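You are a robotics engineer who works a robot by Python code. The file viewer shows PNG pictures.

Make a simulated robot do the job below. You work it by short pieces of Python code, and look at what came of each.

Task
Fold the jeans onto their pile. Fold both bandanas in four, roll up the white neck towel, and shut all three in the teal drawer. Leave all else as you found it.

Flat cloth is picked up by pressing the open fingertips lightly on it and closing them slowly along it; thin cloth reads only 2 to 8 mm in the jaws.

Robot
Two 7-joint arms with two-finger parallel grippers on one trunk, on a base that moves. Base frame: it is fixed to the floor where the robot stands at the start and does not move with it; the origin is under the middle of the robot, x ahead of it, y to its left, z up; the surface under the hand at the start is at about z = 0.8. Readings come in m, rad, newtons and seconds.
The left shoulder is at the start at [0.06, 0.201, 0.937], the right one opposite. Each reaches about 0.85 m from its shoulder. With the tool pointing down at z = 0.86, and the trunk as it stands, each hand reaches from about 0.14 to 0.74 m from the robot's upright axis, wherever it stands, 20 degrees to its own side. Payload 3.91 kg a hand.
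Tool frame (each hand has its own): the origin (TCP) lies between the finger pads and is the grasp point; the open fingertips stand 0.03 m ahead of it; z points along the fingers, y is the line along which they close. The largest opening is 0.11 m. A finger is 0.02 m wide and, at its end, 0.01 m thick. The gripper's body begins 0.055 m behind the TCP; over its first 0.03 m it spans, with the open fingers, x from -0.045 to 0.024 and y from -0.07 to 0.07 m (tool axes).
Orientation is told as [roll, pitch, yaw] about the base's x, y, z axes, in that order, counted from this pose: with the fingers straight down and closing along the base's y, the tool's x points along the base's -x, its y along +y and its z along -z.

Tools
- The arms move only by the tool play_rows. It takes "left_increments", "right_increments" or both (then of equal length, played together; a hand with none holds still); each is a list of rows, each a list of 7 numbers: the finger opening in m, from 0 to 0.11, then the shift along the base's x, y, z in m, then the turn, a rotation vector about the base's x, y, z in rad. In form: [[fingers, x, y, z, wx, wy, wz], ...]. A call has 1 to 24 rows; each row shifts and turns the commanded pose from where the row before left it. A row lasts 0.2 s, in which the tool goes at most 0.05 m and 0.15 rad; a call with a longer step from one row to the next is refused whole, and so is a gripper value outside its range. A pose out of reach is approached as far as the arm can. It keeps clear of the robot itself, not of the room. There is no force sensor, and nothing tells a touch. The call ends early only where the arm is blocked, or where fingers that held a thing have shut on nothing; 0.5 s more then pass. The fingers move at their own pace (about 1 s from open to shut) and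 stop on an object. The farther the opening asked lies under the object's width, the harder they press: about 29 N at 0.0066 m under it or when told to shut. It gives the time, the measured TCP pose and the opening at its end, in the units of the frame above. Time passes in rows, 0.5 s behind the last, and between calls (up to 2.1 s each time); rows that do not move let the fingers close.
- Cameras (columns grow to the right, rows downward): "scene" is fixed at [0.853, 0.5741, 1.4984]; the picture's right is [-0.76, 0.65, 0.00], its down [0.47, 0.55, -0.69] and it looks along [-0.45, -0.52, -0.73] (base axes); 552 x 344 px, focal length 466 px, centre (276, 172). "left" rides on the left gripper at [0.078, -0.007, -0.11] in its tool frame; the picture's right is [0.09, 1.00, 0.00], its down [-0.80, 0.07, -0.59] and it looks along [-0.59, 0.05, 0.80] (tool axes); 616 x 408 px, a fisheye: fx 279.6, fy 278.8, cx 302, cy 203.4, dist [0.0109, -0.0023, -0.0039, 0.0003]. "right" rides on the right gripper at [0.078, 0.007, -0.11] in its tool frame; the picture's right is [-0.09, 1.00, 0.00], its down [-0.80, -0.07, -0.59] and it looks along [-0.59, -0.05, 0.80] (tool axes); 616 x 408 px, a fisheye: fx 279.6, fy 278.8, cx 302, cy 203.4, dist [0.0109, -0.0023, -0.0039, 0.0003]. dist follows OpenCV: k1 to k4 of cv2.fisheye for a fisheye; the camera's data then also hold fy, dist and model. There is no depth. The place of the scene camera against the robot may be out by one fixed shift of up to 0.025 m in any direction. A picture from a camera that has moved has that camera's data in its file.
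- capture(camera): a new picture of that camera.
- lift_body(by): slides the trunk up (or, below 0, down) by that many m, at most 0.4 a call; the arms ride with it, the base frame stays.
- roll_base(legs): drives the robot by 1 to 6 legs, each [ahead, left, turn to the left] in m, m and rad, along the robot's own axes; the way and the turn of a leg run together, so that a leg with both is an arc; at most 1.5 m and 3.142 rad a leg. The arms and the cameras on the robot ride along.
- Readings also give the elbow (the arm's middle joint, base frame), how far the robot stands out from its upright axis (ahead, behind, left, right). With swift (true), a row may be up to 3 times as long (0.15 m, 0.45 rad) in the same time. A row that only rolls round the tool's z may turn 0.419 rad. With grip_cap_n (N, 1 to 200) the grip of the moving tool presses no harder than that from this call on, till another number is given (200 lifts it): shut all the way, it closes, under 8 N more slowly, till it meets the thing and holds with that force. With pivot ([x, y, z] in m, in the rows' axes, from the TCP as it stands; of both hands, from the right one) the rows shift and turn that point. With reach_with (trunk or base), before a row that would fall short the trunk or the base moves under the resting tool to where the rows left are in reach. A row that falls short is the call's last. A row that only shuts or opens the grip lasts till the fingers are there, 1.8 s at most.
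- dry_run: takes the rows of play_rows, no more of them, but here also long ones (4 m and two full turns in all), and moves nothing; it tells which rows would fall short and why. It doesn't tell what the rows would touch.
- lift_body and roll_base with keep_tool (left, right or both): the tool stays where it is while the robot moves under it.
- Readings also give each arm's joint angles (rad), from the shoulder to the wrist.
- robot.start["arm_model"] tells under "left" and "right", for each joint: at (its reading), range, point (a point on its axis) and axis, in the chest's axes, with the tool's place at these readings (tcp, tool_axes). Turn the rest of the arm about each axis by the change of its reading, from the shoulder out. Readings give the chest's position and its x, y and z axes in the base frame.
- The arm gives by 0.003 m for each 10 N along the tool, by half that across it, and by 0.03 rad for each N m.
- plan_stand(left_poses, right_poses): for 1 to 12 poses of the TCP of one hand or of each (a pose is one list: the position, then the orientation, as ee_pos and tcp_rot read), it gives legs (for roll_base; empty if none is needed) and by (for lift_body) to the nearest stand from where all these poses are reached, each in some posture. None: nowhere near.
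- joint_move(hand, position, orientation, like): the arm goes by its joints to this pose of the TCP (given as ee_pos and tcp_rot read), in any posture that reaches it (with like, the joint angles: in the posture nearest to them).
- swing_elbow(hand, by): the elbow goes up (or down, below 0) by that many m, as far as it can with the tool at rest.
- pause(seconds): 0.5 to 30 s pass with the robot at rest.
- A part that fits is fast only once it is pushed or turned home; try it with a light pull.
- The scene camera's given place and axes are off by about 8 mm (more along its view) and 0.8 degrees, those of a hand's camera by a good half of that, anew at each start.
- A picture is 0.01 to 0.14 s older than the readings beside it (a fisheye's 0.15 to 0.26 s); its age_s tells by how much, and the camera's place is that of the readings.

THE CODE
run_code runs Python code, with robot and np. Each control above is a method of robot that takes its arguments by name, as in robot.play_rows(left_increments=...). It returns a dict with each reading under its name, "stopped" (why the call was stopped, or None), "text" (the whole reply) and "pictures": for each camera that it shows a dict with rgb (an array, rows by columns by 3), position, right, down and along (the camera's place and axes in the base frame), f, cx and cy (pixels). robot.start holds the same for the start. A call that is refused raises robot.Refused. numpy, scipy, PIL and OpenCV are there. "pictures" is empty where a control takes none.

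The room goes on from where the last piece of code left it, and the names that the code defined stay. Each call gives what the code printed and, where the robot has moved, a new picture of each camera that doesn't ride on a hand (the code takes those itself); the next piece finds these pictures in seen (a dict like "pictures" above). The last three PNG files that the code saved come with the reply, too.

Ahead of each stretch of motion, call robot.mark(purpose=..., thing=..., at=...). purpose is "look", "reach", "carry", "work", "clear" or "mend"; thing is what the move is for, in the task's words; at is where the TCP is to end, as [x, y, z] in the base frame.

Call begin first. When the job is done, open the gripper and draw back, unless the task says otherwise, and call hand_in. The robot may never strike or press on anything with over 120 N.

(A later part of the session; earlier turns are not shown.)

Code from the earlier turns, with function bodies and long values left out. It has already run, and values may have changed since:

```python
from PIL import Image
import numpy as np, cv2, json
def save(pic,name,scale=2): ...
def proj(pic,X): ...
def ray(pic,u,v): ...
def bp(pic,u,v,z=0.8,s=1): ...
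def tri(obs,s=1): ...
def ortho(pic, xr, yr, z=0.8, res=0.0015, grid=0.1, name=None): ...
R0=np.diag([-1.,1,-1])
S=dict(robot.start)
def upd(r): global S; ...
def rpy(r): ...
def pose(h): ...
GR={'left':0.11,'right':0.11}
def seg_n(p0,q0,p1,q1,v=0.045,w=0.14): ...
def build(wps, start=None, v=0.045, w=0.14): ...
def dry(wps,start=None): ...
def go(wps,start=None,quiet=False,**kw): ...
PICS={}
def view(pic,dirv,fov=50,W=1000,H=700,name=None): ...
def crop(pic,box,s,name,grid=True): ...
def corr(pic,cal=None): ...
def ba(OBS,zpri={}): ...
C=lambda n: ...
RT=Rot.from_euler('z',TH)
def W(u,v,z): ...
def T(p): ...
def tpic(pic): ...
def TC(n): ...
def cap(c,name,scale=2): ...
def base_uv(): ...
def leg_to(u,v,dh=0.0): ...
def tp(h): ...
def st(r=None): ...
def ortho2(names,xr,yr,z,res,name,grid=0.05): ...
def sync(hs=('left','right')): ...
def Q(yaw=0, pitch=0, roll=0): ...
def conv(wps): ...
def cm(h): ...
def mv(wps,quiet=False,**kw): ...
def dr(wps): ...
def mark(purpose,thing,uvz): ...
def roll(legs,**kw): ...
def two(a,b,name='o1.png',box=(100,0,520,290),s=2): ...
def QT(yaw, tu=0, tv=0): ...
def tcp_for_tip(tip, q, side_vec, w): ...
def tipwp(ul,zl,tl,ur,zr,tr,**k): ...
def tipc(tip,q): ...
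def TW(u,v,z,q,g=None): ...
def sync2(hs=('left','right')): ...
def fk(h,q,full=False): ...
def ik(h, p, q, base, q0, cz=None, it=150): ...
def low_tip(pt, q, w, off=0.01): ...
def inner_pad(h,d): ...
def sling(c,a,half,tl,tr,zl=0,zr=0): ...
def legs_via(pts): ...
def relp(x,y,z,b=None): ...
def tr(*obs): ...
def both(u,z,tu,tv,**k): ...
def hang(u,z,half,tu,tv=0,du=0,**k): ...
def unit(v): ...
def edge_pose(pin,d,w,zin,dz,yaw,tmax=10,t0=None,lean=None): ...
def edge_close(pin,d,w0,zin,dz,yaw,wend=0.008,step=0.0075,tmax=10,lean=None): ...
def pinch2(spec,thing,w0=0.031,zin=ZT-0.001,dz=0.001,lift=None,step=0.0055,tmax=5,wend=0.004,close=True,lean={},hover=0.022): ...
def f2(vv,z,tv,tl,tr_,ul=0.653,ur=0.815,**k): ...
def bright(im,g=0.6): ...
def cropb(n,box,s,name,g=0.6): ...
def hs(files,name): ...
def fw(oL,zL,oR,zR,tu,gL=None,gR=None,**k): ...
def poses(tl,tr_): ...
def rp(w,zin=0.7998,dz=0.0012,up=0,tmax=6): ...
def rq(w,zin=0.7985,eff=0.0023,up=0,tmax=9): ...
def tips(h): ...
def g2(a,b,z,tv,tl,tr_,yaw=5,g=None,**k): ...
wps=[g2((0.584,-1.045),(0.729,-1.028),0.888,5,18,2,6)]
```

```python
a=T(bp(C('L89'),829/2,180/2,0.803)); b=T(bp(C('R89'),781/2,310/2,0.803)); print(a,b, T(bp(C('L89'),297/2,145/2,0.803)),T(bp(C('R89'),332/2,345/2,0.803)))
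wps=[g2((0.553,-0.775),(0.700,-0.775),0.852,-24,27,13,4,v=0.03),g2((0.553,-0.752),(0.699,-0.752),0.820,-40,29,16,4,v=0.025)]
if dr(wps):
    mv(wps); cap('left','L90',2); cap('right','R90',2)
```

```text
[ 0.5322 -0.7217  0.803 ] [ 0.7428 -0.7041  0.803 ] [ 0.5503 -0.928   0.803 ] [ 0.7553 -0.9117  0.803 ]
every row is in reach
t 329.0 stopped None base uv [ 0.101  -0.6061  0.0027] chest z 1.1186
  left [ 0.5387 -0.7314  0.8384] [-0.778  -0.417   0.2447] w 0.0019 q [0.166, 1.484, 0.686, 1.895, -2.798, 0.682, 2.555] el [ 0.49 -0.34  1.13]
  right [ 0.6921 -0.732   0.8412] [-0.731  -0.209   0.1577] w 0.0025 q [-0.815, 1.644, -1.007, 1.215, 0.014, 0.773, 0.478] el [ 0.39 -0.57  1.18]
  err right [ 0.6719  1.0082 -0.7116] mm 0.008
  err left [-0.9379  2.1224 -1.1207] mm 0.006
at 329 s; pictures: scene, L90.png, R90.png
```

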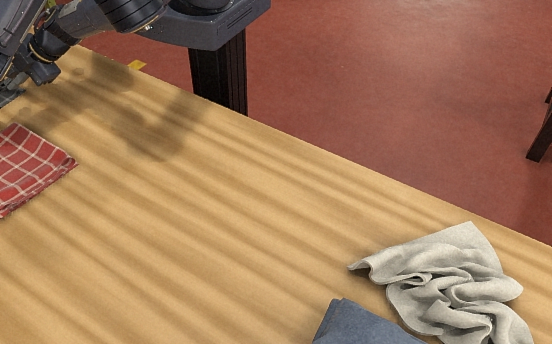

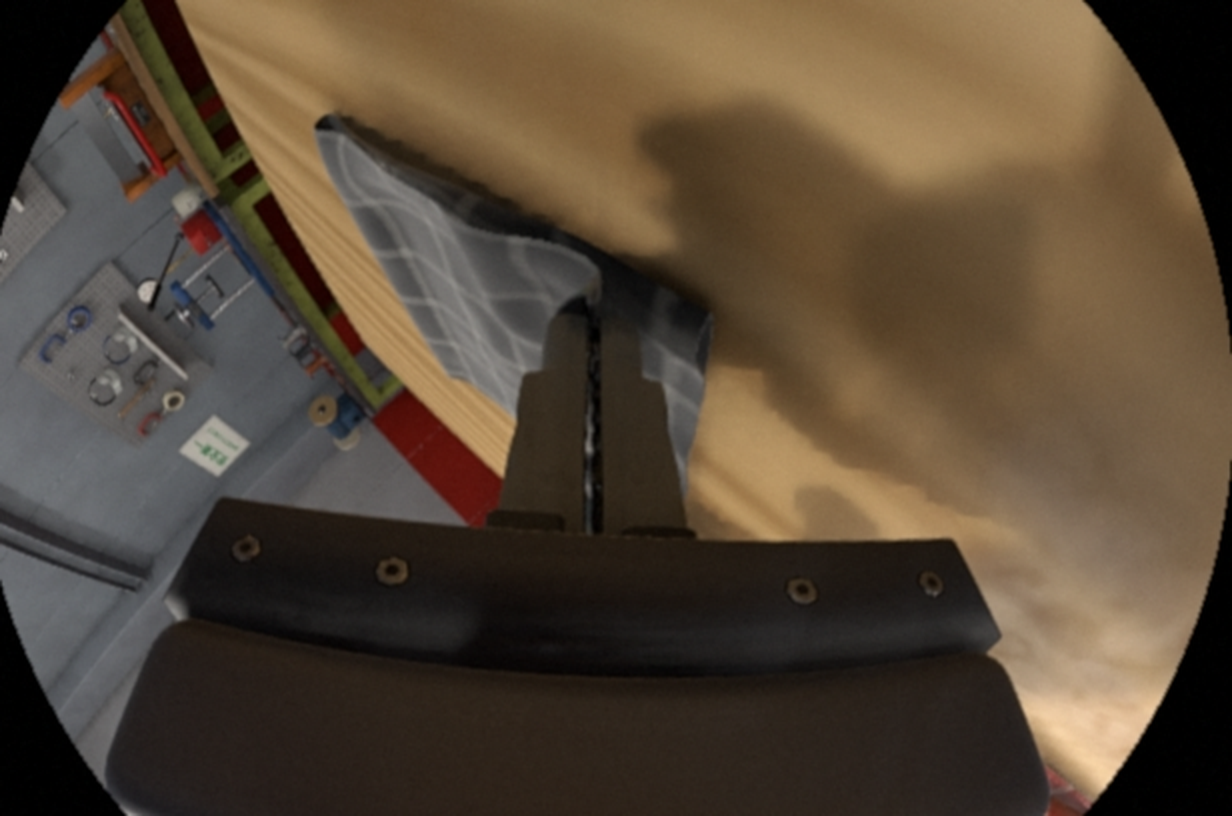

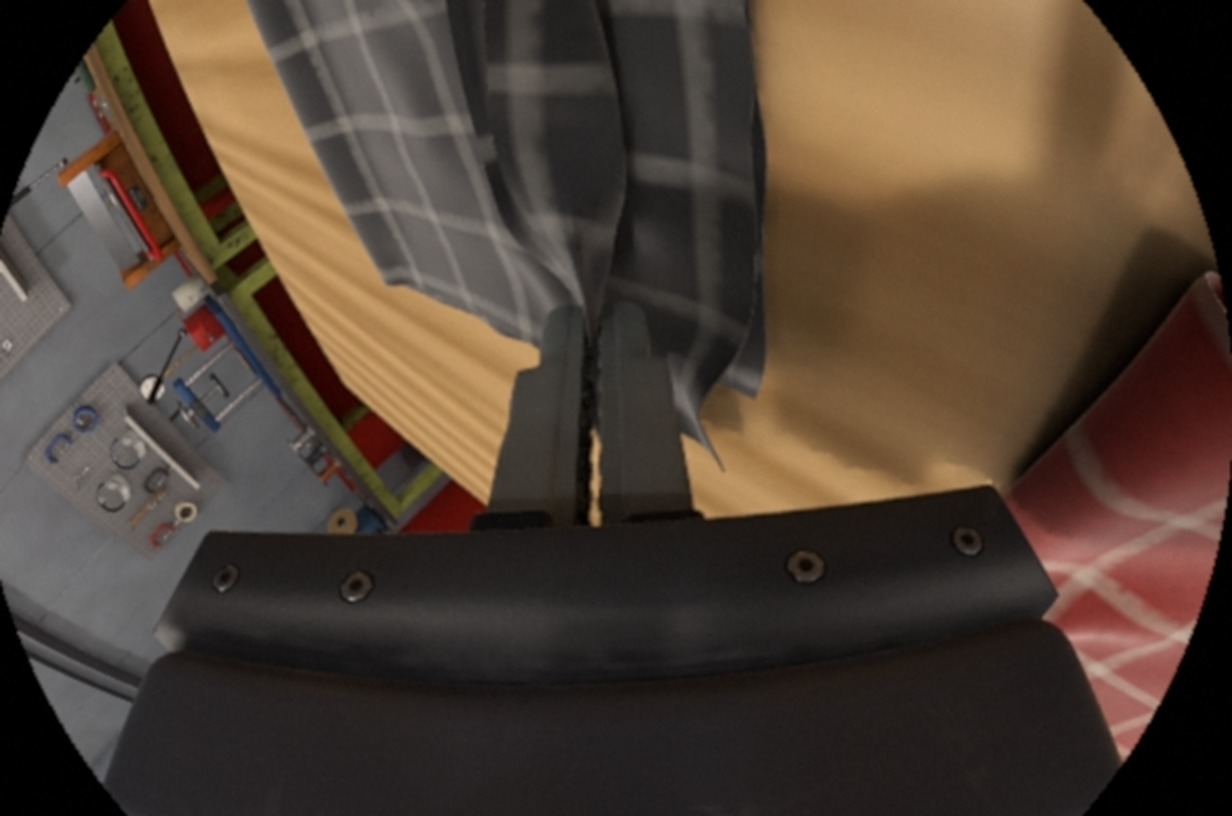

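```python
wps=[g2((0.553,-0.748),(0.699,-0.748),0.826,-40,29,16,4,0.024,n=3),g2((0.551,-0.705),(0.697,-0.705),0.832,-40,29,16,4,0.024,v=0.025),g2((0.54,-0.68),(0.71,-0.70),0.93,-15,18,8,3,0.03)]
if dr(wps):
    mark("clear","dark bandana",(0.53,-0.67,0.96)); mv(wps); cap('left','L91',2); cap('right','R91',2)
    ortho2(['L91','R91'],[(0.48,0.82),(0.48,0.82)],[(-0.98,-0.65),(-0.98,-0.65)],0.808,0.0006,'o.png')
```

```text
every row is in reach
t 331.9 stopped None base uv [ 0.101  -0.6061  0.0027] chest z 1.118
  left [ 0.5308 -0.6724  0.9548] [-0.285  -0.299   0.0897] w 0.0298 q [-0.028, 1.0, 0.771, 1.908, -1.527, 0.822, 1.778] el [ 0.44 -0.35  1.29]
  right [ 0.7068 -0.6918  0.9587] [-0.279  -0.124   0.0807] w 0.0304 q [-0.707, 1.206, -0.801, 1.162, 0.126, 0.979, 0.168] el [ 0.4  -0.65  1.3 ]
  err right [0.8833 0.5031 0.0109] mm 0.014
  err left [-0.077  -0.0329 -2.7262] mm 0.006
at 332 s; pictures: scene, L91.png, R91.png, o.png
```

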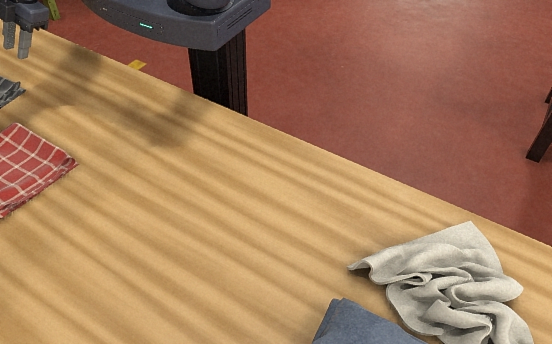

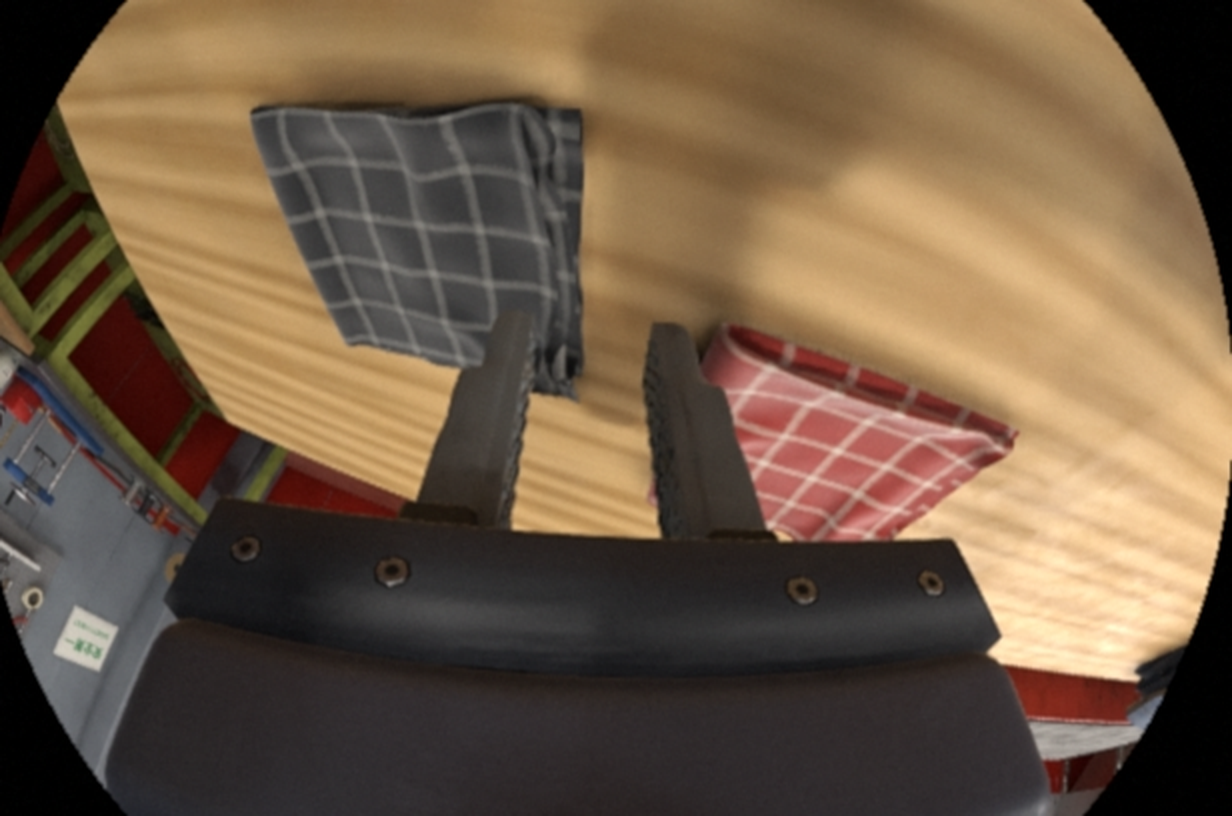

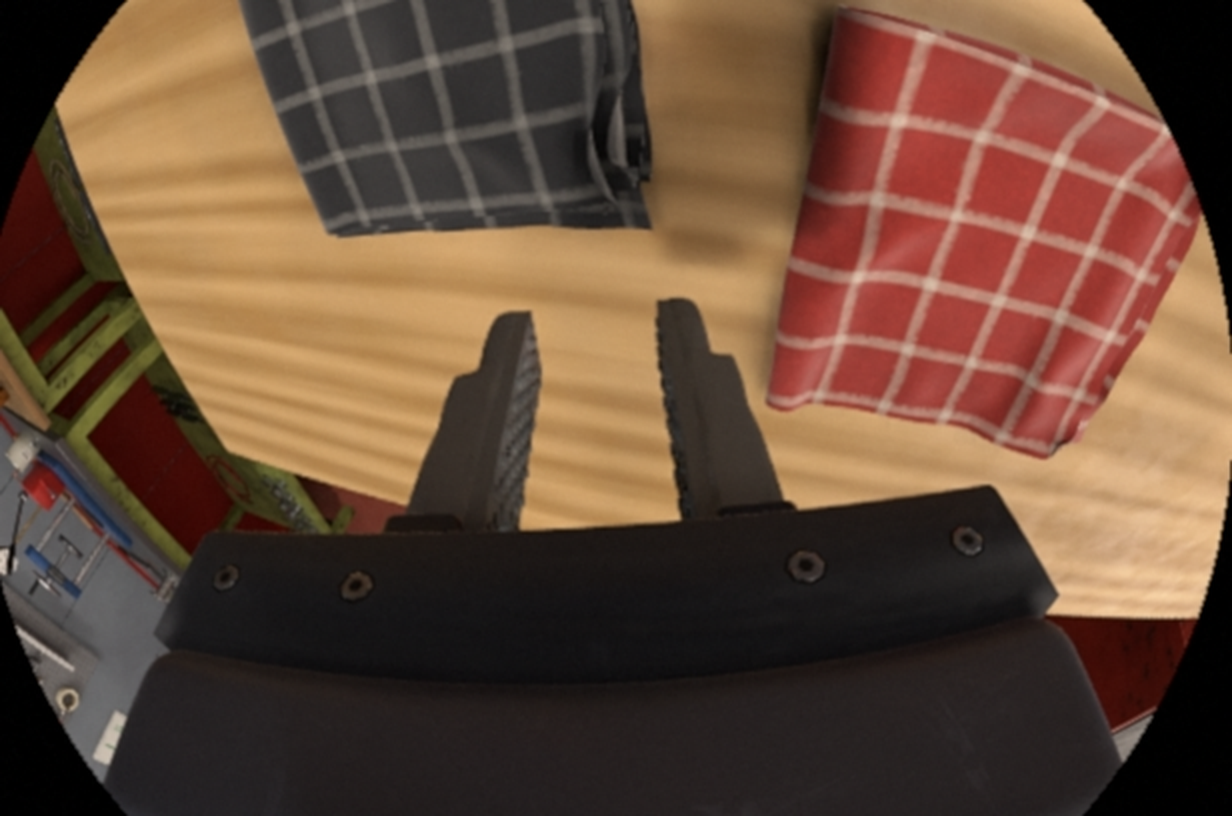

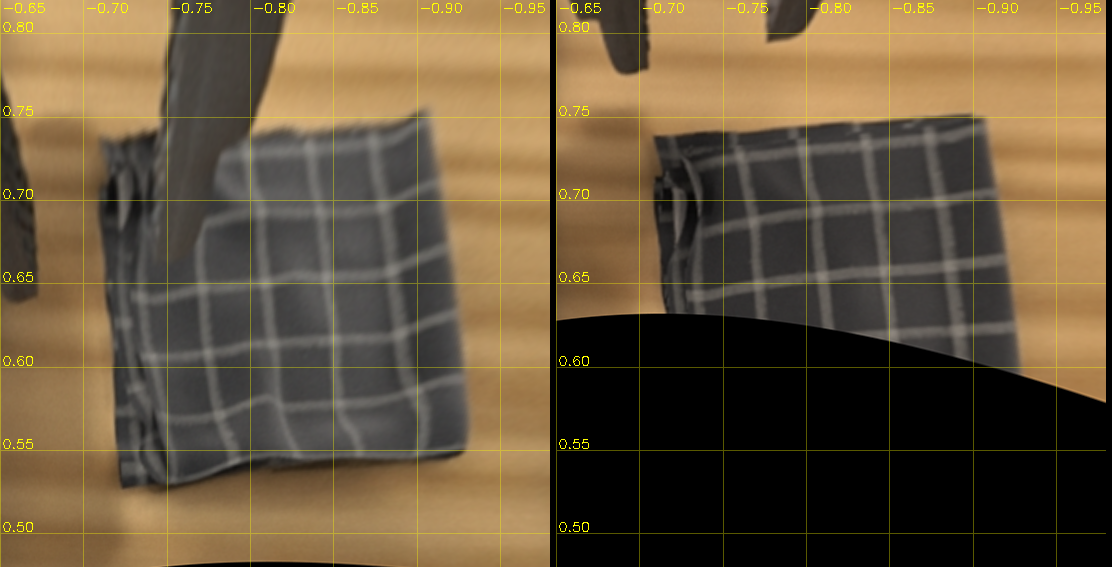

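```python
cap('scene','S92',0)
crop(PICS['S92'],(335,205,552,344),5,'a.png')
ims=[ortho(TC(nm),(0.30,0.68),(0.10,0.52),0.812,0.0007,0.05) for nm in ('S92','L2','L29','L31')]
Image.fromarray(np.vstack([np.hstack(ims[:2]),np.hstack(ims[2:])])).save('o.png')
print(robot.start['arm_model']['left'])
```

```text
{'at': [0.32411, -0.12898, -0.07261, 1.70833, -0.3351, 1.42995, -0.37367], 'range': [[-2.25147, 2.25147], [-1.46608, 2.05949], [-2.56563, 2.56563], [0.03491, 2.6529], [-2.86234, 2.86234], [-2.00713, 2.00713], [-3.00197, 3.00197]], 'point': [[0.0589, 0.1454, -0.1507], [0.0587, 0.2005, 0.0005], [0.0462, 0.231, 0.0964], [0.0171, 0.3021, 0.3202], [0.1092, 0.338, 0.3063], [0.305, 0.4143, 0.2768], [0.305, 0.4144, 0.2068]], 'axis': [[-0.0013, 0.342, 0.9397], [-0.3181, 0.8908, -0.3246], [0.1232, -0.3006, -0.9458], [-0.3855, 0.8637, -0.3248], [-0.9227, -0.3596, 0.139], [-0.363, 0.9318, 0.001], [-0.0009, -0.0014, 1.0]], 'slides': [False, False, False, False, False, False, False], 'tcp': [0.3052, 0.4146, 0.0718], 'tool_axes': [[-1.0, 0.0022, -0.0009], [0.0021, 1.0, 0.0014], [0.0009, 0.0014, -1.0]]}
at 332 s; pictures: a.png, o.png
```

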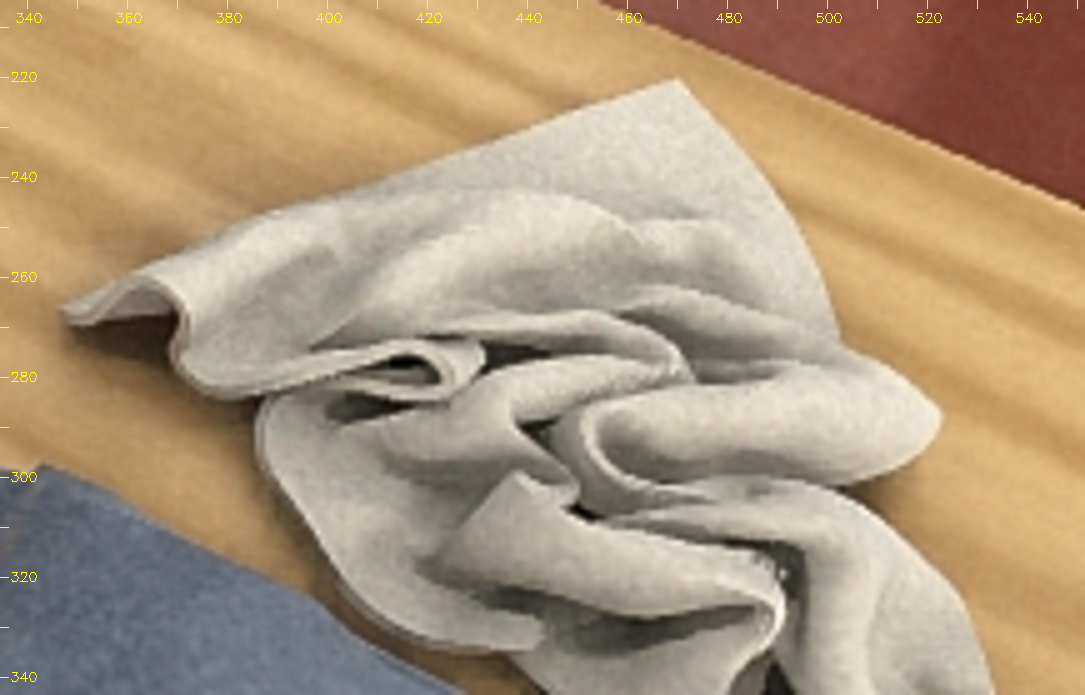

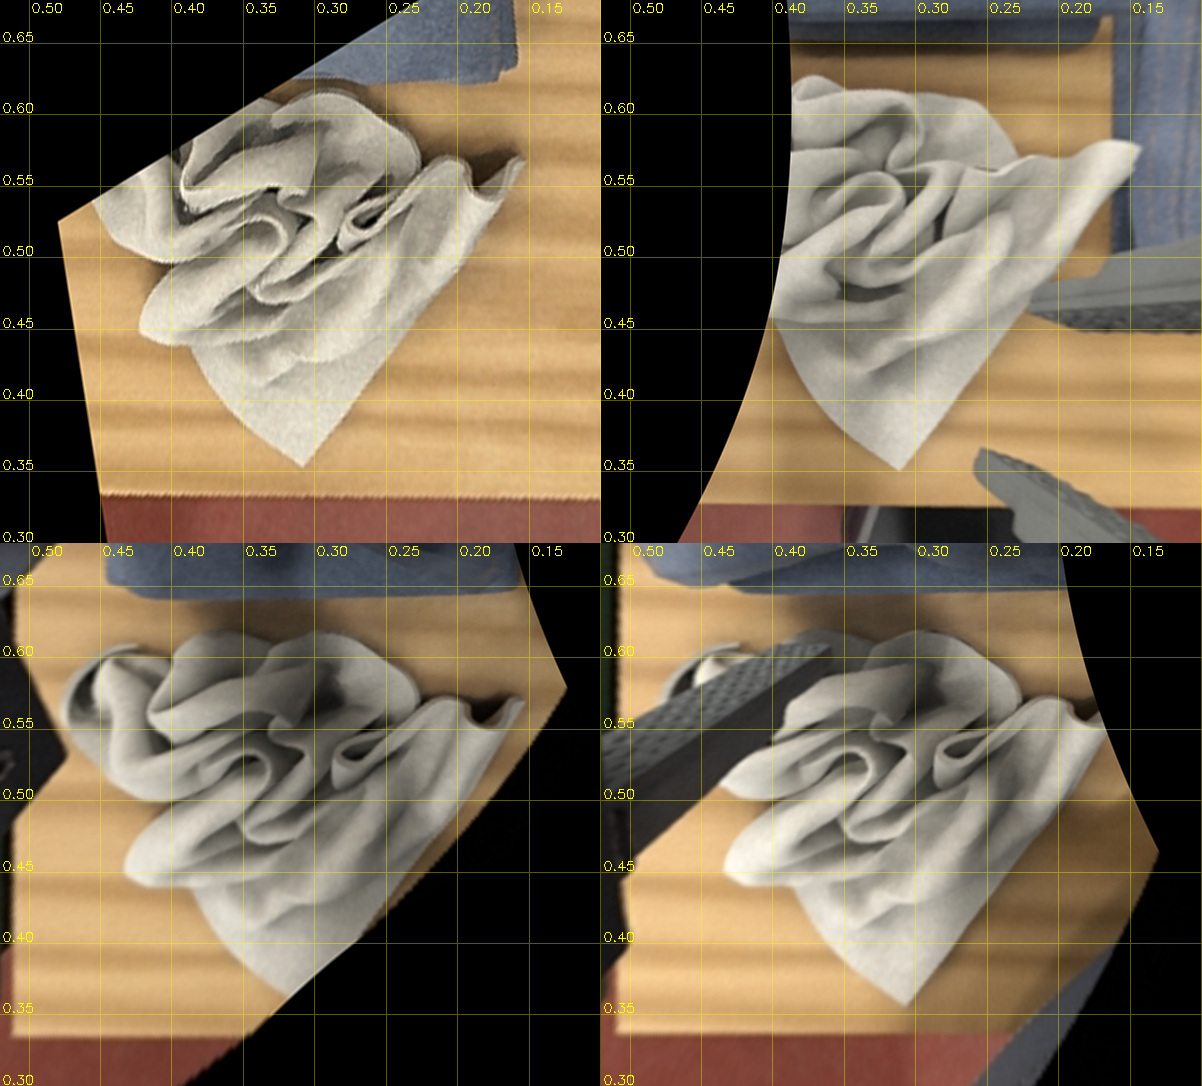

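```python
for nm in ('L2','L29','L31','L0'):
    for P in ((0.35,0.309,0.803),(0.565,0.152,0.815)):
        u,v,ok=proj(TC(nm),np.array([[P]])); print(nm,P,u[0,0].round(1),v[0,0].round(1),ok[0,0])
def crop_at(nm,P,r=45,s=6):
    u,v,ok=proj(TC(nm),np.array([[P]])); u=int(u[0,0]); v=int(v[0,0]); crop(PICS[nm],(max(u-r,0),max(v-r,0),u+r,v+r),s,'t_'+nm+'.png'); return 't_'+nm+'.png'
fs=[crop_at(nm,(0.555,0.17,0.815),35,8) for nm in ('S92','L2')]
hs(fs,'a.png')
for z,L in ((1.55,0),(1.7,0)):
    P=[list(W(*tipc((1.02,-0.13+s*0.115,z),QT(-90*s,80))))+list((RT*QT(-90*s,80)).as_euler('xyz')) for s in (1,-1)]
    r=robot.plan_stand(left_poses=[P[0]],right_poses=[P[1]]); print(r['text'])
```

```text
L2 (0.35, 0.309, 0.803) 223.7 113.2 True
L2 (0.565, 0.152, 0.815) 424.7 194.6 True
L29 (0.35, 0.309, 0.803) 620.1 212.9 True
L29 (0.565, 0.152, 0.815) 549.6 29.6 True
L31 (0.35, 0.309, 0.803) 556.8 166.3 True
L31 (0.565, 0.152, 0.815) 455.2 -19.9 True
L0 (0.35, 0.309, 0.803) 291.4 25.8 True
L0 (0.565, 0.152, 0.815) 222.1 219.2 True
legs: [[0.3, 0.45, 0.0]]
by: 0.0
legs: None
by: None
at 332 s; pictures: scene, a.png
```

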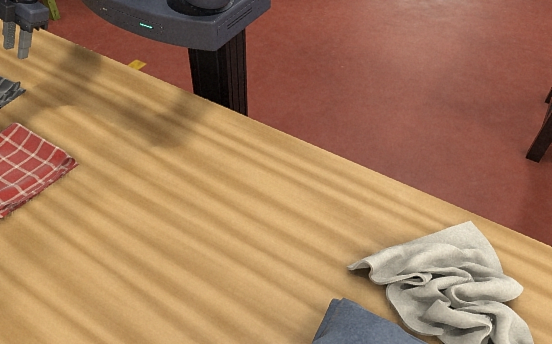

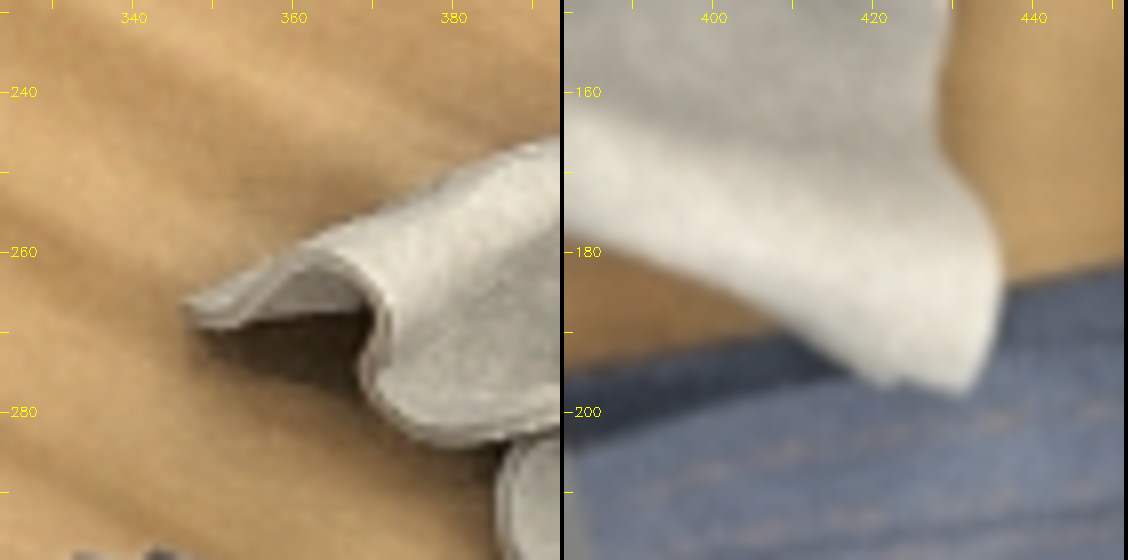

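```python
print(tr(('S92',347,267),('L2',422,196)),tr(('S92',352,269),('L2',431,197)),tr(('S92',365,260),('L2',436,184)),tr(('S92',369.5,276),('L2',428,162)),tr(('S92',470.5,220.5),('L2',223,113)))
for z in (1.6,1.7,1.8,1.9,2.0):
    P=[list(W(*tipc((0.6,-0.606+s*0.115,z),QT(-90*s,90))))+list((RT*QT(-90*s,89)).as_euler('xyz')) for s in (1,-1)]
    r=robot.plan_stand(left_poses=[P[0]],right_poses=[P[1]]); print(z,r['text'].replace('\n',' '))
print([k for k in robot.start.keys()]); print(robot.start['text'][:1500])
```

```text
(array([0.5643, 0.1504, 0.8101]), array([0.0036, 0.0036])) (array([0.5716, 0.1602, 0.8251]), array([0.0053, 0.0053])) (array([0.5652, 0.1829, 0.8451]), array([0.0055, 0.0055])) (array([0.5678, 0.1968, 0.8141]), array([0.0034, 0.0034])) (array([0.3507, 0.3101, 0.8081]), array([0.0007, 0.0007]))
1.6 legs: [[0.075, 0.0, 0.0]] by: 0.0
1.7 legs: [[0.15, 0.0, 0.0]] by: 0.0
1.8 legs: None by: None
1.9 legs: None by: None
2.0 legs: None by: None
['stopped', 'text', 'time', 'left_ee_pos', 'left_tcp_rot', 'left_width', 'left_joint angles', 'left_elbow', 'right_ee_pos', 'right_tcp_rot', 'right_width', 'right_joint angles', 'right_elbow', 'trunk travel left (down, up)', 'robot x, y, heading', 'stands out', 'chest position', 'chest axes', 'pictures', 'arm_model']
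time: 0.0
left_ee_pos: [0.3079, 0.4166, 1.0069]
left_tcp_rot: [0.0, 0.002, -0.002]
left_width: 0.11
left_joint angles: [0.325, -0.129, -0.073, 1.709, -0.335, 1.429, -0.374]
left_elbow: [0.019, 0.303, 1.257]
right_ee_pos: [0.4425, 0.0555, 0.9558]
right_tcp_rot: [0.0, 0.0, -0.002]
right_width: 0.11
right_joint angles: [-0.569, 0.7, 0.208, 1.335, -0.396, 1.381, 0.873]
right_elbow: [0.243, -0.18, 1.22]
trunk travel left (down, up): [-0.381, 0.209]
robot x, y, heading: [-0.0022, 0.0007, 0.0]
stands out: [0.5, 0.29, 0.49, 0.3]
chest position: [0.0013, 0.0009, 0.937]
chest axes: [[1.0, 0.0, -0.0014], [0.0, 1.0, -0.001], [0.0014, 0.001, 1.0]]
at 332 s; pictures: scene
```

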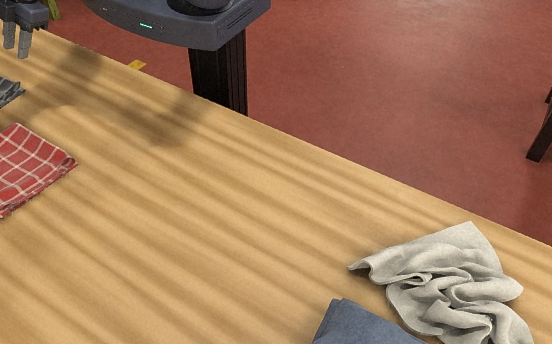

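```python
A_=np.array([0.3495,0.3095]); B_=np.array([0.565,0.152]); eT=unit(B_-A_); dT=np.array([-eT[1],eT[0]]); aT=np.degrees(np.arctan2(dT[1],dT[0])); print(eT,dT,aT)
mark("reach","neck towel",(0.37,0.31,0.90))
roll([leg_to(-0.02,0.07)])
hA=A_+0.017*eT+0.010*dT; hB=B_-0.02*eT+0.012*dT
wps=[dict(L=TW(0.39,0.20,0.94,QT(-20,5,0),0.04),R=TW(0.57,0.06,0.95,QT(75,6,0),0.046),w=0.145),dict(L=TW(hA[0],hA[1],0.86,QT(aT-90,0,0),0.04),R=TW(hB[0],hB[1],0.885,QT(aT+90,8,-3),0.046),w=0.145)]
if dr(wps):
    mv(wps); cap('left','L93',2); cap('right','R93',2)
```

```text
[ 0.8074 -0.5901] [0.5901 0.8074] 53.83848166626762
t 335.8 stopped None base uv [-0.0262  0.0695 -0.0043] chest z 1.118
  left [0.4069 0.0005 0.9549] [-0.286  -0.298   0.0877] w 0.0298 q [-0.028, 1.0, 0.771, 1.908, -1.529, 0.822, 1.778] el [0.32 0.33 1.29]
  right [ 0.5829 -0.0193  0.9585] [-0.279  -0.124   0.0757] w 0.0304 q [-0.705, 1.208, -0.801, 1.162, 0.126, 0.979, 0.168] el [0.28 0.02 1.3 ]
every row is in reach
t 340.6 stopped None base uv [-0.0262  0.0695 -0.0043] chest z 1.1182
  left [0.3694 0.3093 0.8876] [-0.005   0.002  -0.6343] w 0.0399 q [0.75, 0.815, 0.787, 2.063, -1.29, 0.937, 0.29] el [0.22 0.51 1.28]
  right [0.5522 0.1768 0.9153] [-0.049   0.14    2.5187] w 0.0456 q [-0.607, 1.307, -0.133, 0.949, -0.332, 1.002, -1.785] el [0.3  0.01 1.26]
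  err right [0.4034 1.7676 0.6329] mm 0.015
  err left [ 0.2466  1.7159 -2.4   ] mm 0.006
at 341 s; pictures: scene, L93.png, R93.png
```

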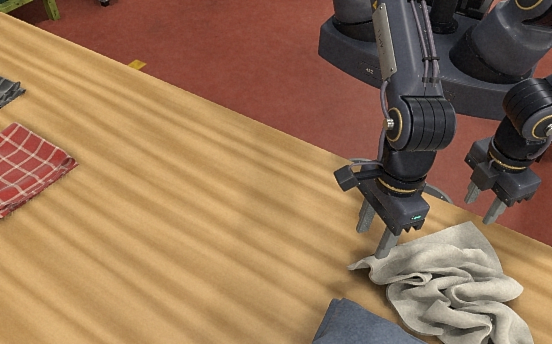

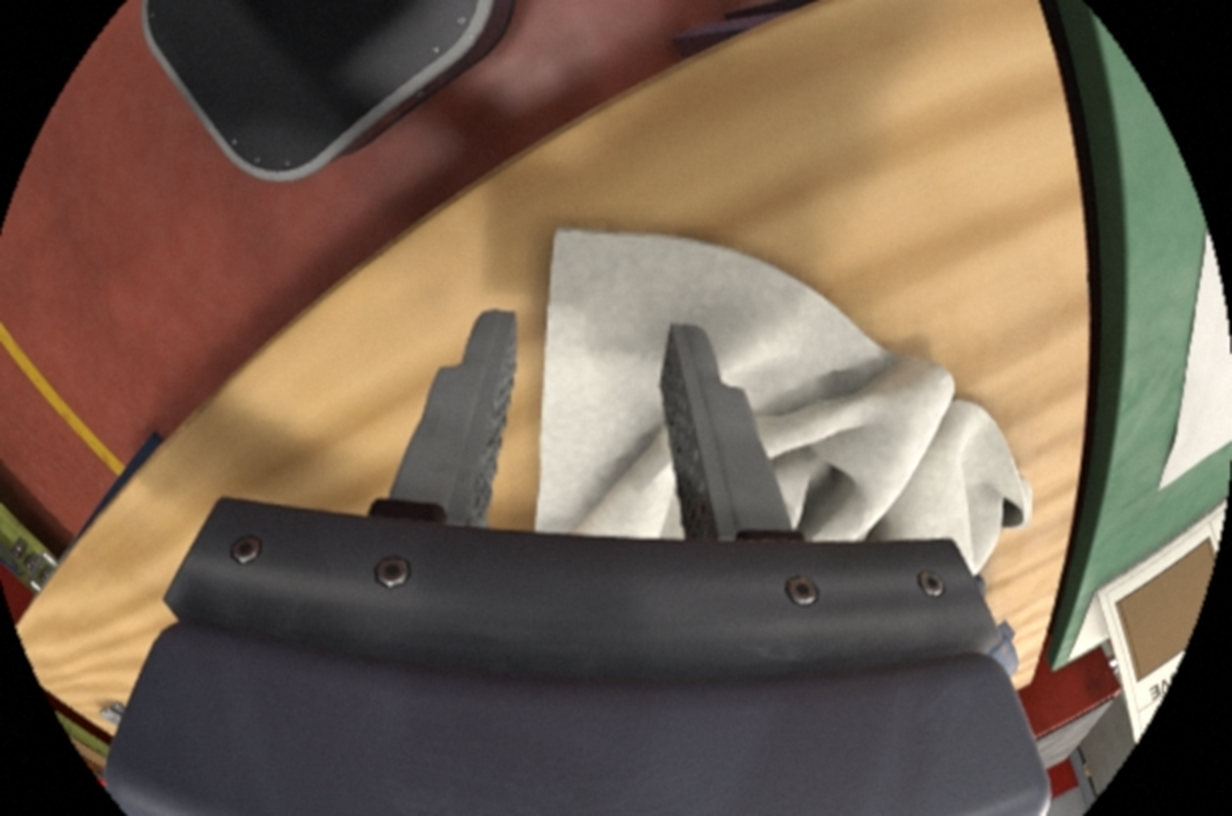

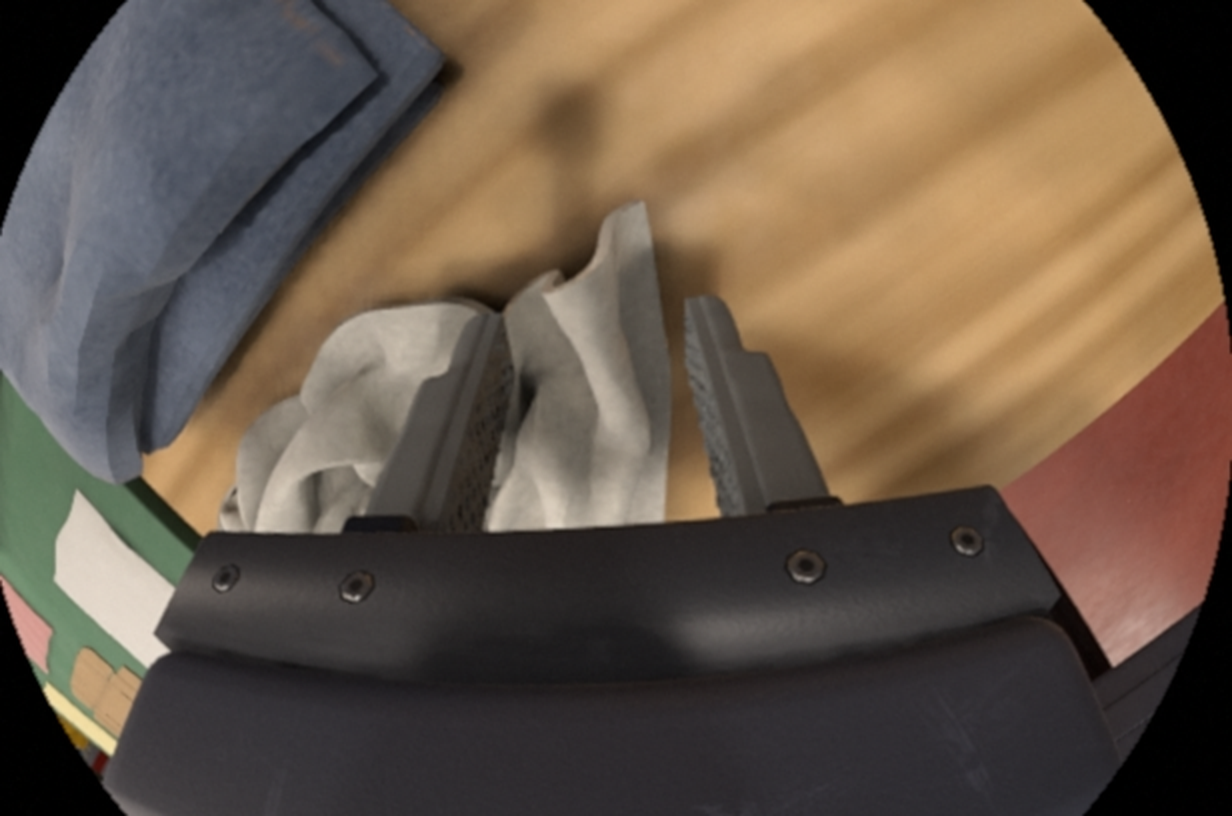

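```python
print('A',T(bp(C('L93'),555/2,229/2,0.804)),T(bp(C('L93'),540/2,450/2,0.804)),tr(('L93',555/2,229/2),('S92',470.5,220.5)))
print('B',tr(('R93',644/2,200/2),('S92',347,267.5)),tr(('R93',644/2,200/2),('L2',422,196)),tr(('R93',644/2,200/2),('L2',431,197)))
print('arch',tr(('R93',545/2,292/2),('S92',370,266)),tr(('R93',595/2,255/2),('S92',361,261)),tr(('R93',556/2,271/2),('S92',369.5,276)))
print('hem',[T(bp(C('R93'),px/2,py/2,z)).round(4) for px,py in ((655,260),(666,340),(668,440)) for z in (0.805,0.82)])
cropb('R93',(240,85,360,230),7,'a.png',g=1.0)
```

```text
A [0.3481 0.3078 0.804 ] [0.429  0.2459 0.804 ] (array([0.3477, 0.309 , 0.806 ]), array([0.0007, 0.0007]))
B (array([0.5676, 0.1511, 0.8075]), array([0.0026, 0.0026])) (array([0.5662, 0.1471, 0.8089]), array([0.003, 0.003])) (array([0.5713, 0.1485, 0.8193]), array([0.0015, 0.0015]))
arch (array([0.5701, 0.1902, 0.8488]), array([0.0002, 0.0002])) (array([0.5675, 0.1717, 0.8445]), array([0.002, 0.002])) (array([0.5688, 0.1928, 0.8172]), array([0.0018, 0.0018]))
hem [array([0.5467, 0.1608, 0.805 ]), array([0.5498, 0.1589, 0.82  ]), array([0.5165, 0.1788, 0.805 ]), array([0.5216, 0.1756, 0.82  ]), array([0.4762, 0.2083, 0.805 ]), array([0.4841, 0.2031, 0.82  ])]
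at 341 s; pictures: a.png
```

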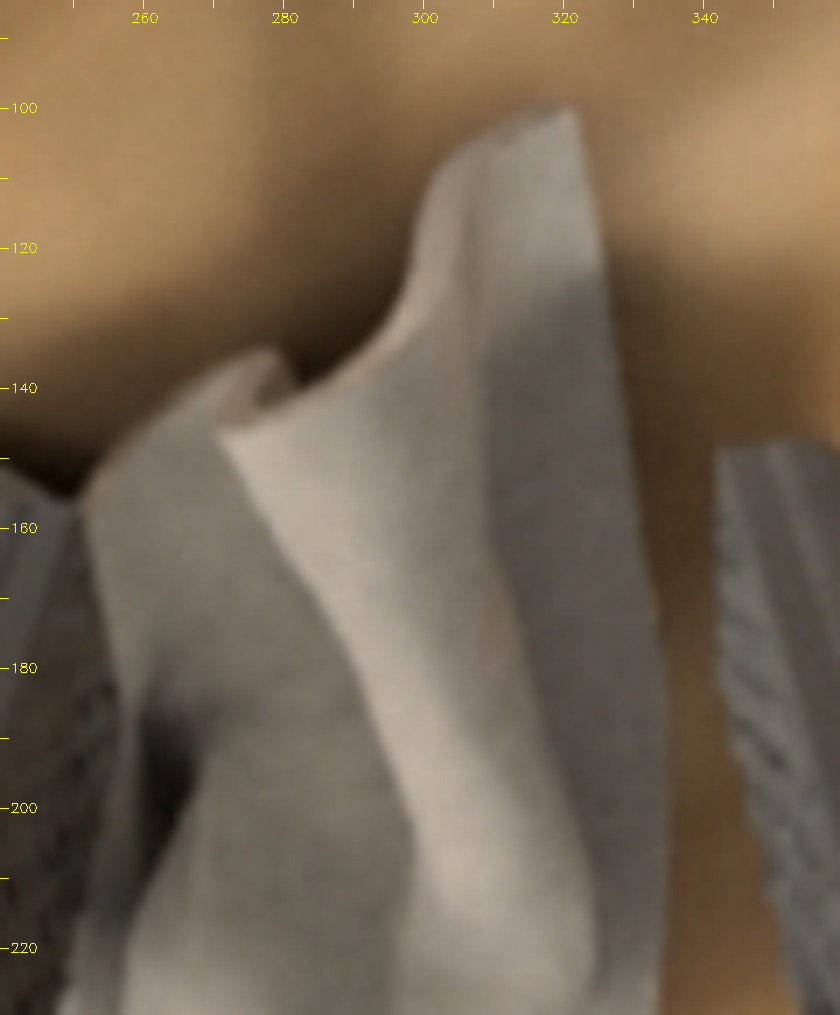

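```python
def ep(pin,d,yaw,w,zin,eff,tmax=10,up=0):
    ww=max(w,0.004); t=min(tmax,np.degrees(np.arcsin(eff/(ww+0.01))))
    p,q=edge_pose(np.array(pin),unit(np.array(d)),ww,zin,0,yaw,t0=t); return (p+[0,0,up],q,w)
dA=(0.607,0.795); pA=(0.3795,0.3229); yA=52.6-90
dB=(0.49,0.87); pB=(0.5573,0.1743); yB=60.6+90
def AB(fa,zin=0.8005,eff=0.0026,up=0,**k): return dict(L=ep(pA,dA,yA,0.038*fa,zin,eff,up=up),R=ep(pB,dB,yB,0.045*fa,zin,eff,up=up*2),**k)
wps=[AB(1,up=0.022),AB(1,n=4)]
if dr(wps):
    mark("reach","neck towel",wps[-1]['L'][0]); mv(wps); cap('left','L94',0); cap('right','R94',0); two('L94','R94')
    print(tips('left'),tips('right'))
```

```text
every row is in reach
t 342.2 stopped None base uv [-0.0263  0.0696 -0.0043] chest z 1.1183
  left [0.3672 0.3073 0.8317] [ 0.056   0.002  -0.6613] w 0.0367 q [0.693, 0.951, 0.653, 2.066, -1.559, 0.878, 0.466] el [0.25 0.5  1.24]
  right [0.5461 0.1552 0.8323] [-0.059  -0.002   2.6427] w 0.0456 q [-0.445, 1.417, -0.033, 0.944, -0.316, 0.908, -2.002] el [ 0.34 -0.01  1.22]
  err right [0.5782 1.7216 2.8972] mm 0.018
  err left [0.216  0.7142 2.2732] mm 0.009
[[array([0.3565, 0.2936, 0.8007]), array([0.3504, 0.2858, 0.8001])], [array([0.3798, 0.3236, 0.8028]), array([0.386 , 0.3315, 0.8034])]] [[array([0.5577, 0.1765, 0.8037]), array([0.5625, 0.1853, 0.8043])], [array([0.5362, 0.1371, 0.801 ]), array([0.5314, 0.1283, 0.8004])]]
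at 342 s; pictures: scene, o1.png
```

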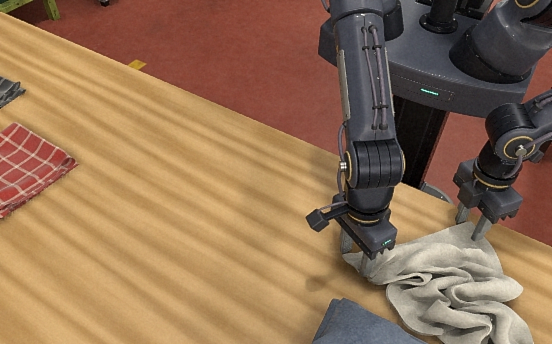

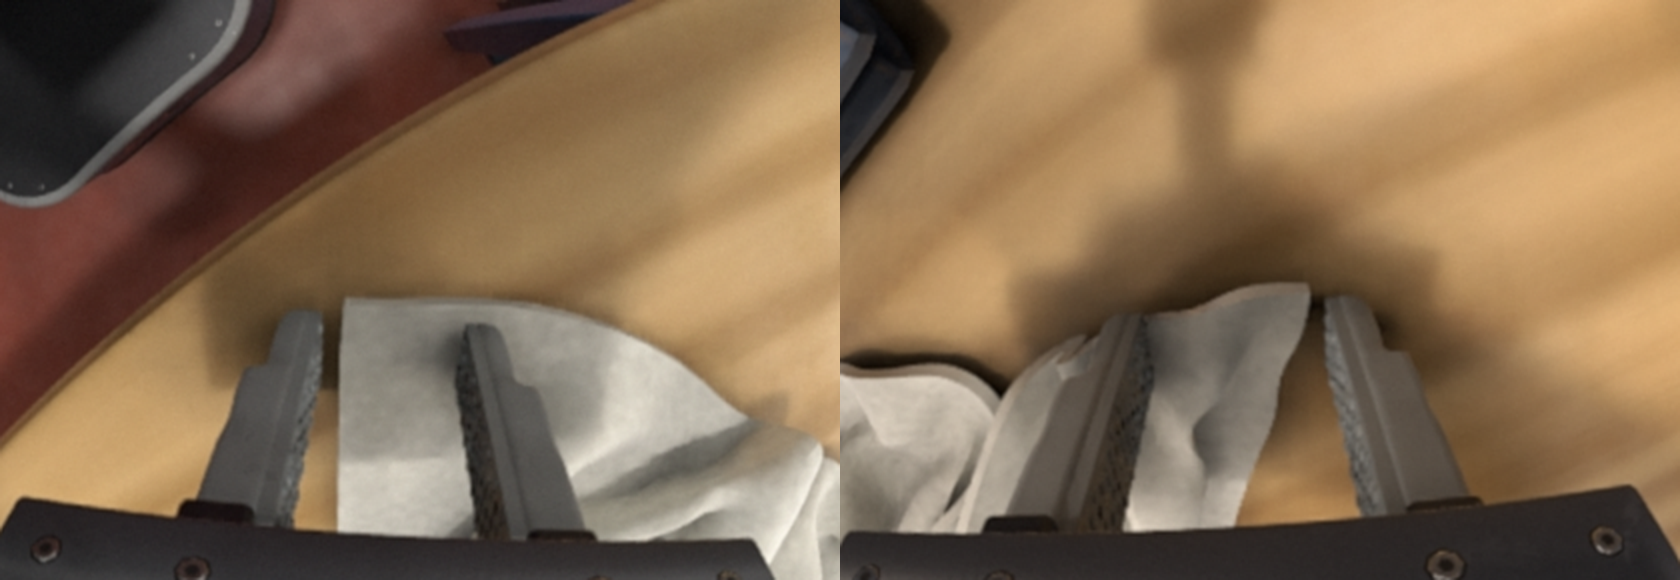

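```python
mark("work","neck towel",AB(0)['L'][0])
wps=[AB(f,0.8005,0.0022) for f in (0.85,0.7,0.55,0.4,0.25,0.1,0)]+[AB(0,0.8005,0.0022,n=3)]
mv(wps)
mv([dict(L=(cm('left')[0]+[0,0,0.05],),R=(cm('right')[0]+[0,0,0.05],),n=3)])
cap('left','L95',0); cap('right','R95',0); two('L95','R95'); cap('scene','S95',0); crop(PICS['S95'],(320,180,552,344),4,'a.png')
```

```text
t 344.4 stopped None base uv [-0.0262  0.0695 -0.0043] chest z 1.1179
  left [0.3754 0.3167 0.832 ] [ 0.154  -0.005  -0.6593] w 0.0042 q [0.656, 0.942, 0.614, 2.082, -1.672, 0.894, 0.572] el [0.25 0.5  1.25]
  right [0.5549 0.1693 0.833 ] [-0.162   0.      2.6427] w 0.0084 q [-0.426, 1.41, -0.002, 0.962, -0.307, 0.806, -2.018] el [ 0.34 -0.02  1.22]
  err right [0.8729 0.8666 3.187 ] mm 0.015
  err left [-0.0337 -0.8766  2.187 ] mm 0.009
t 346.0 stopped None base uv [-0.0263  0.0696 -0.0043] chest z 1.1186
  left [0.3751 0.3189 0.8781] [ 0.152  -0.004  -0.6593] w 0.0042 q [0.679, 0.817, 0.707, 2.115, -1.518, 0.929, 0.476] el [0.23 0.5  1.28]
  right [0.5544 0.1697 0.8811] [-0.16    0.      2.6427] w 0.0084 q [-0.449, 1.311, 0.009, 1.004, -0.302, 0.869, -2.009] el [ 0.33 -0.03  1.25]
  err right [0.3699 1.2499 1.287 ] mm 0.014
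  err left [-0.3331  1.3394 -1.713 ] mm 0.01
at 346 s; pictures: scene, o1.png, a.png
```

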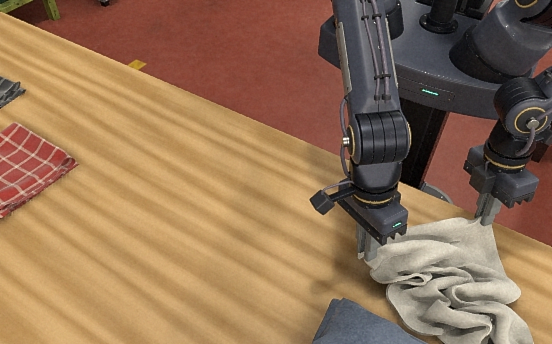

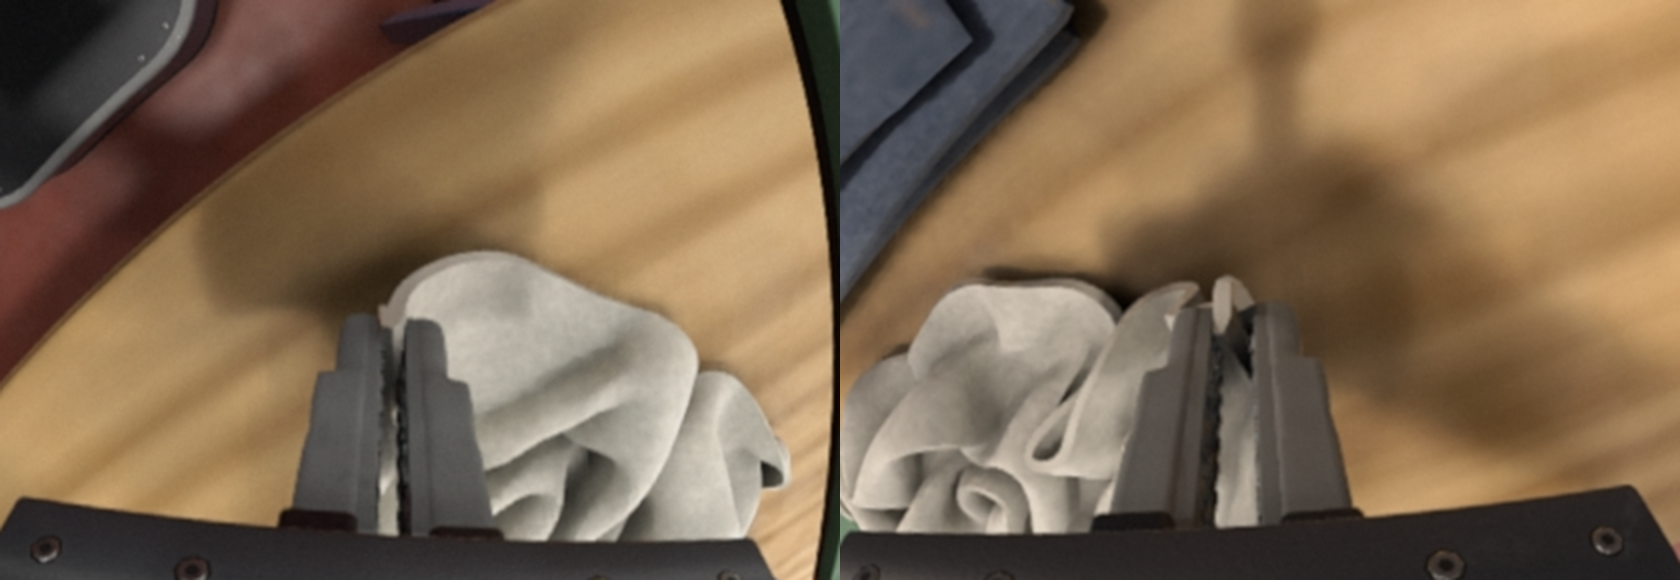

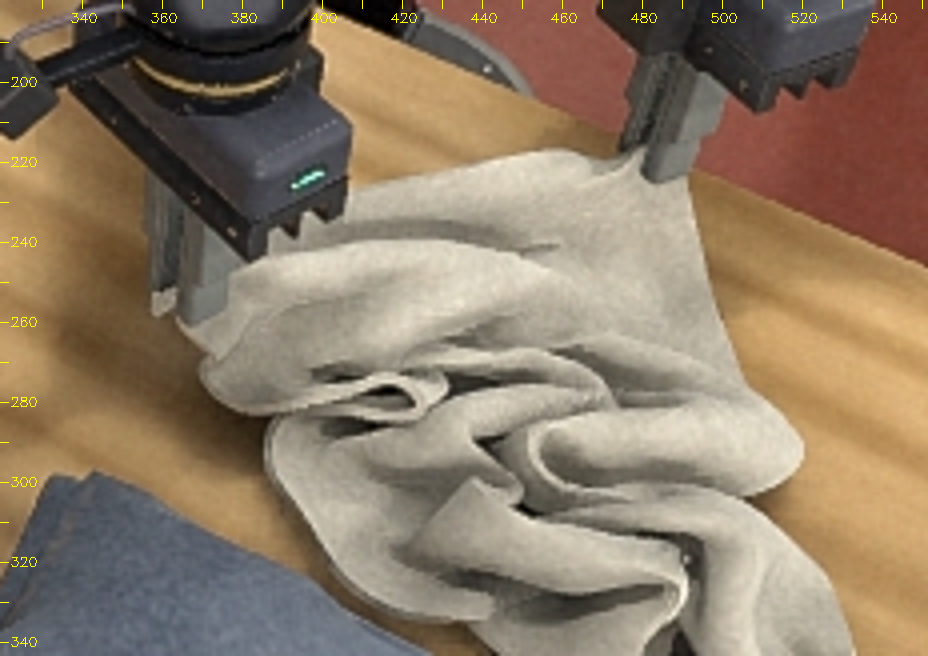

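```python
def hg(u,v,z,half,lean,head=0,g=None,**k):
    h=np.radians(head); f=np.array([np.cos(h),np.sin(h)]); l=np.array([-f[1],f[0]]); c=np.array([u,v])
    a=c+half*l; b=c-half*l
    return dict(L=TW(a[0],a[1],z,QT(head-90,lean*f[0],lean*f[1]),g),R=TW(b[0],b[1],z,QT(head+90,lean*f[0],lean*f[1]),g),**k)
HT=0.116
wps=[hg(0.47,0.20,0.99,HT,14,32),hg(0.48,0.12,1.2,HT,35,8),hg(0.50,0.06,1.45,HT,72,0)]
if dr(wps):
    mark("work","neck towel",(0.47,0.06,1.46)); mv(wps); cap('left','L96',2); cap('right','R96',2)
```

```text
every row is in reach
t 350.5 stopped None base uv [-0.0262  0.0695 -0.0043] chest z 1.1183
  left [0.4715 0.1776 1.4558] [ 1.255   0.007  -1.5723] w 0.0042 q [0.417, 0.173, 1.358, 1.496, -1.382, 1.082, -0.581] el [0.09 0.41 1.42]
  right [ 0.4719 -0.0557  1.4595] [-1.264   0.012   1.5787] w 0.0069 q [-1.152, 0.019, -0.445, 1.504, -1.134, 0.867, -0.703] el [ 0.04 -0.24  1.44]
  err right [0.4716 0.2697 0.2295] mm 0.016
  err left [-0.0026  1.5612 -3.4705] mm 0.007
at 351 s; pictures: scene, L96.png, R96.png
```

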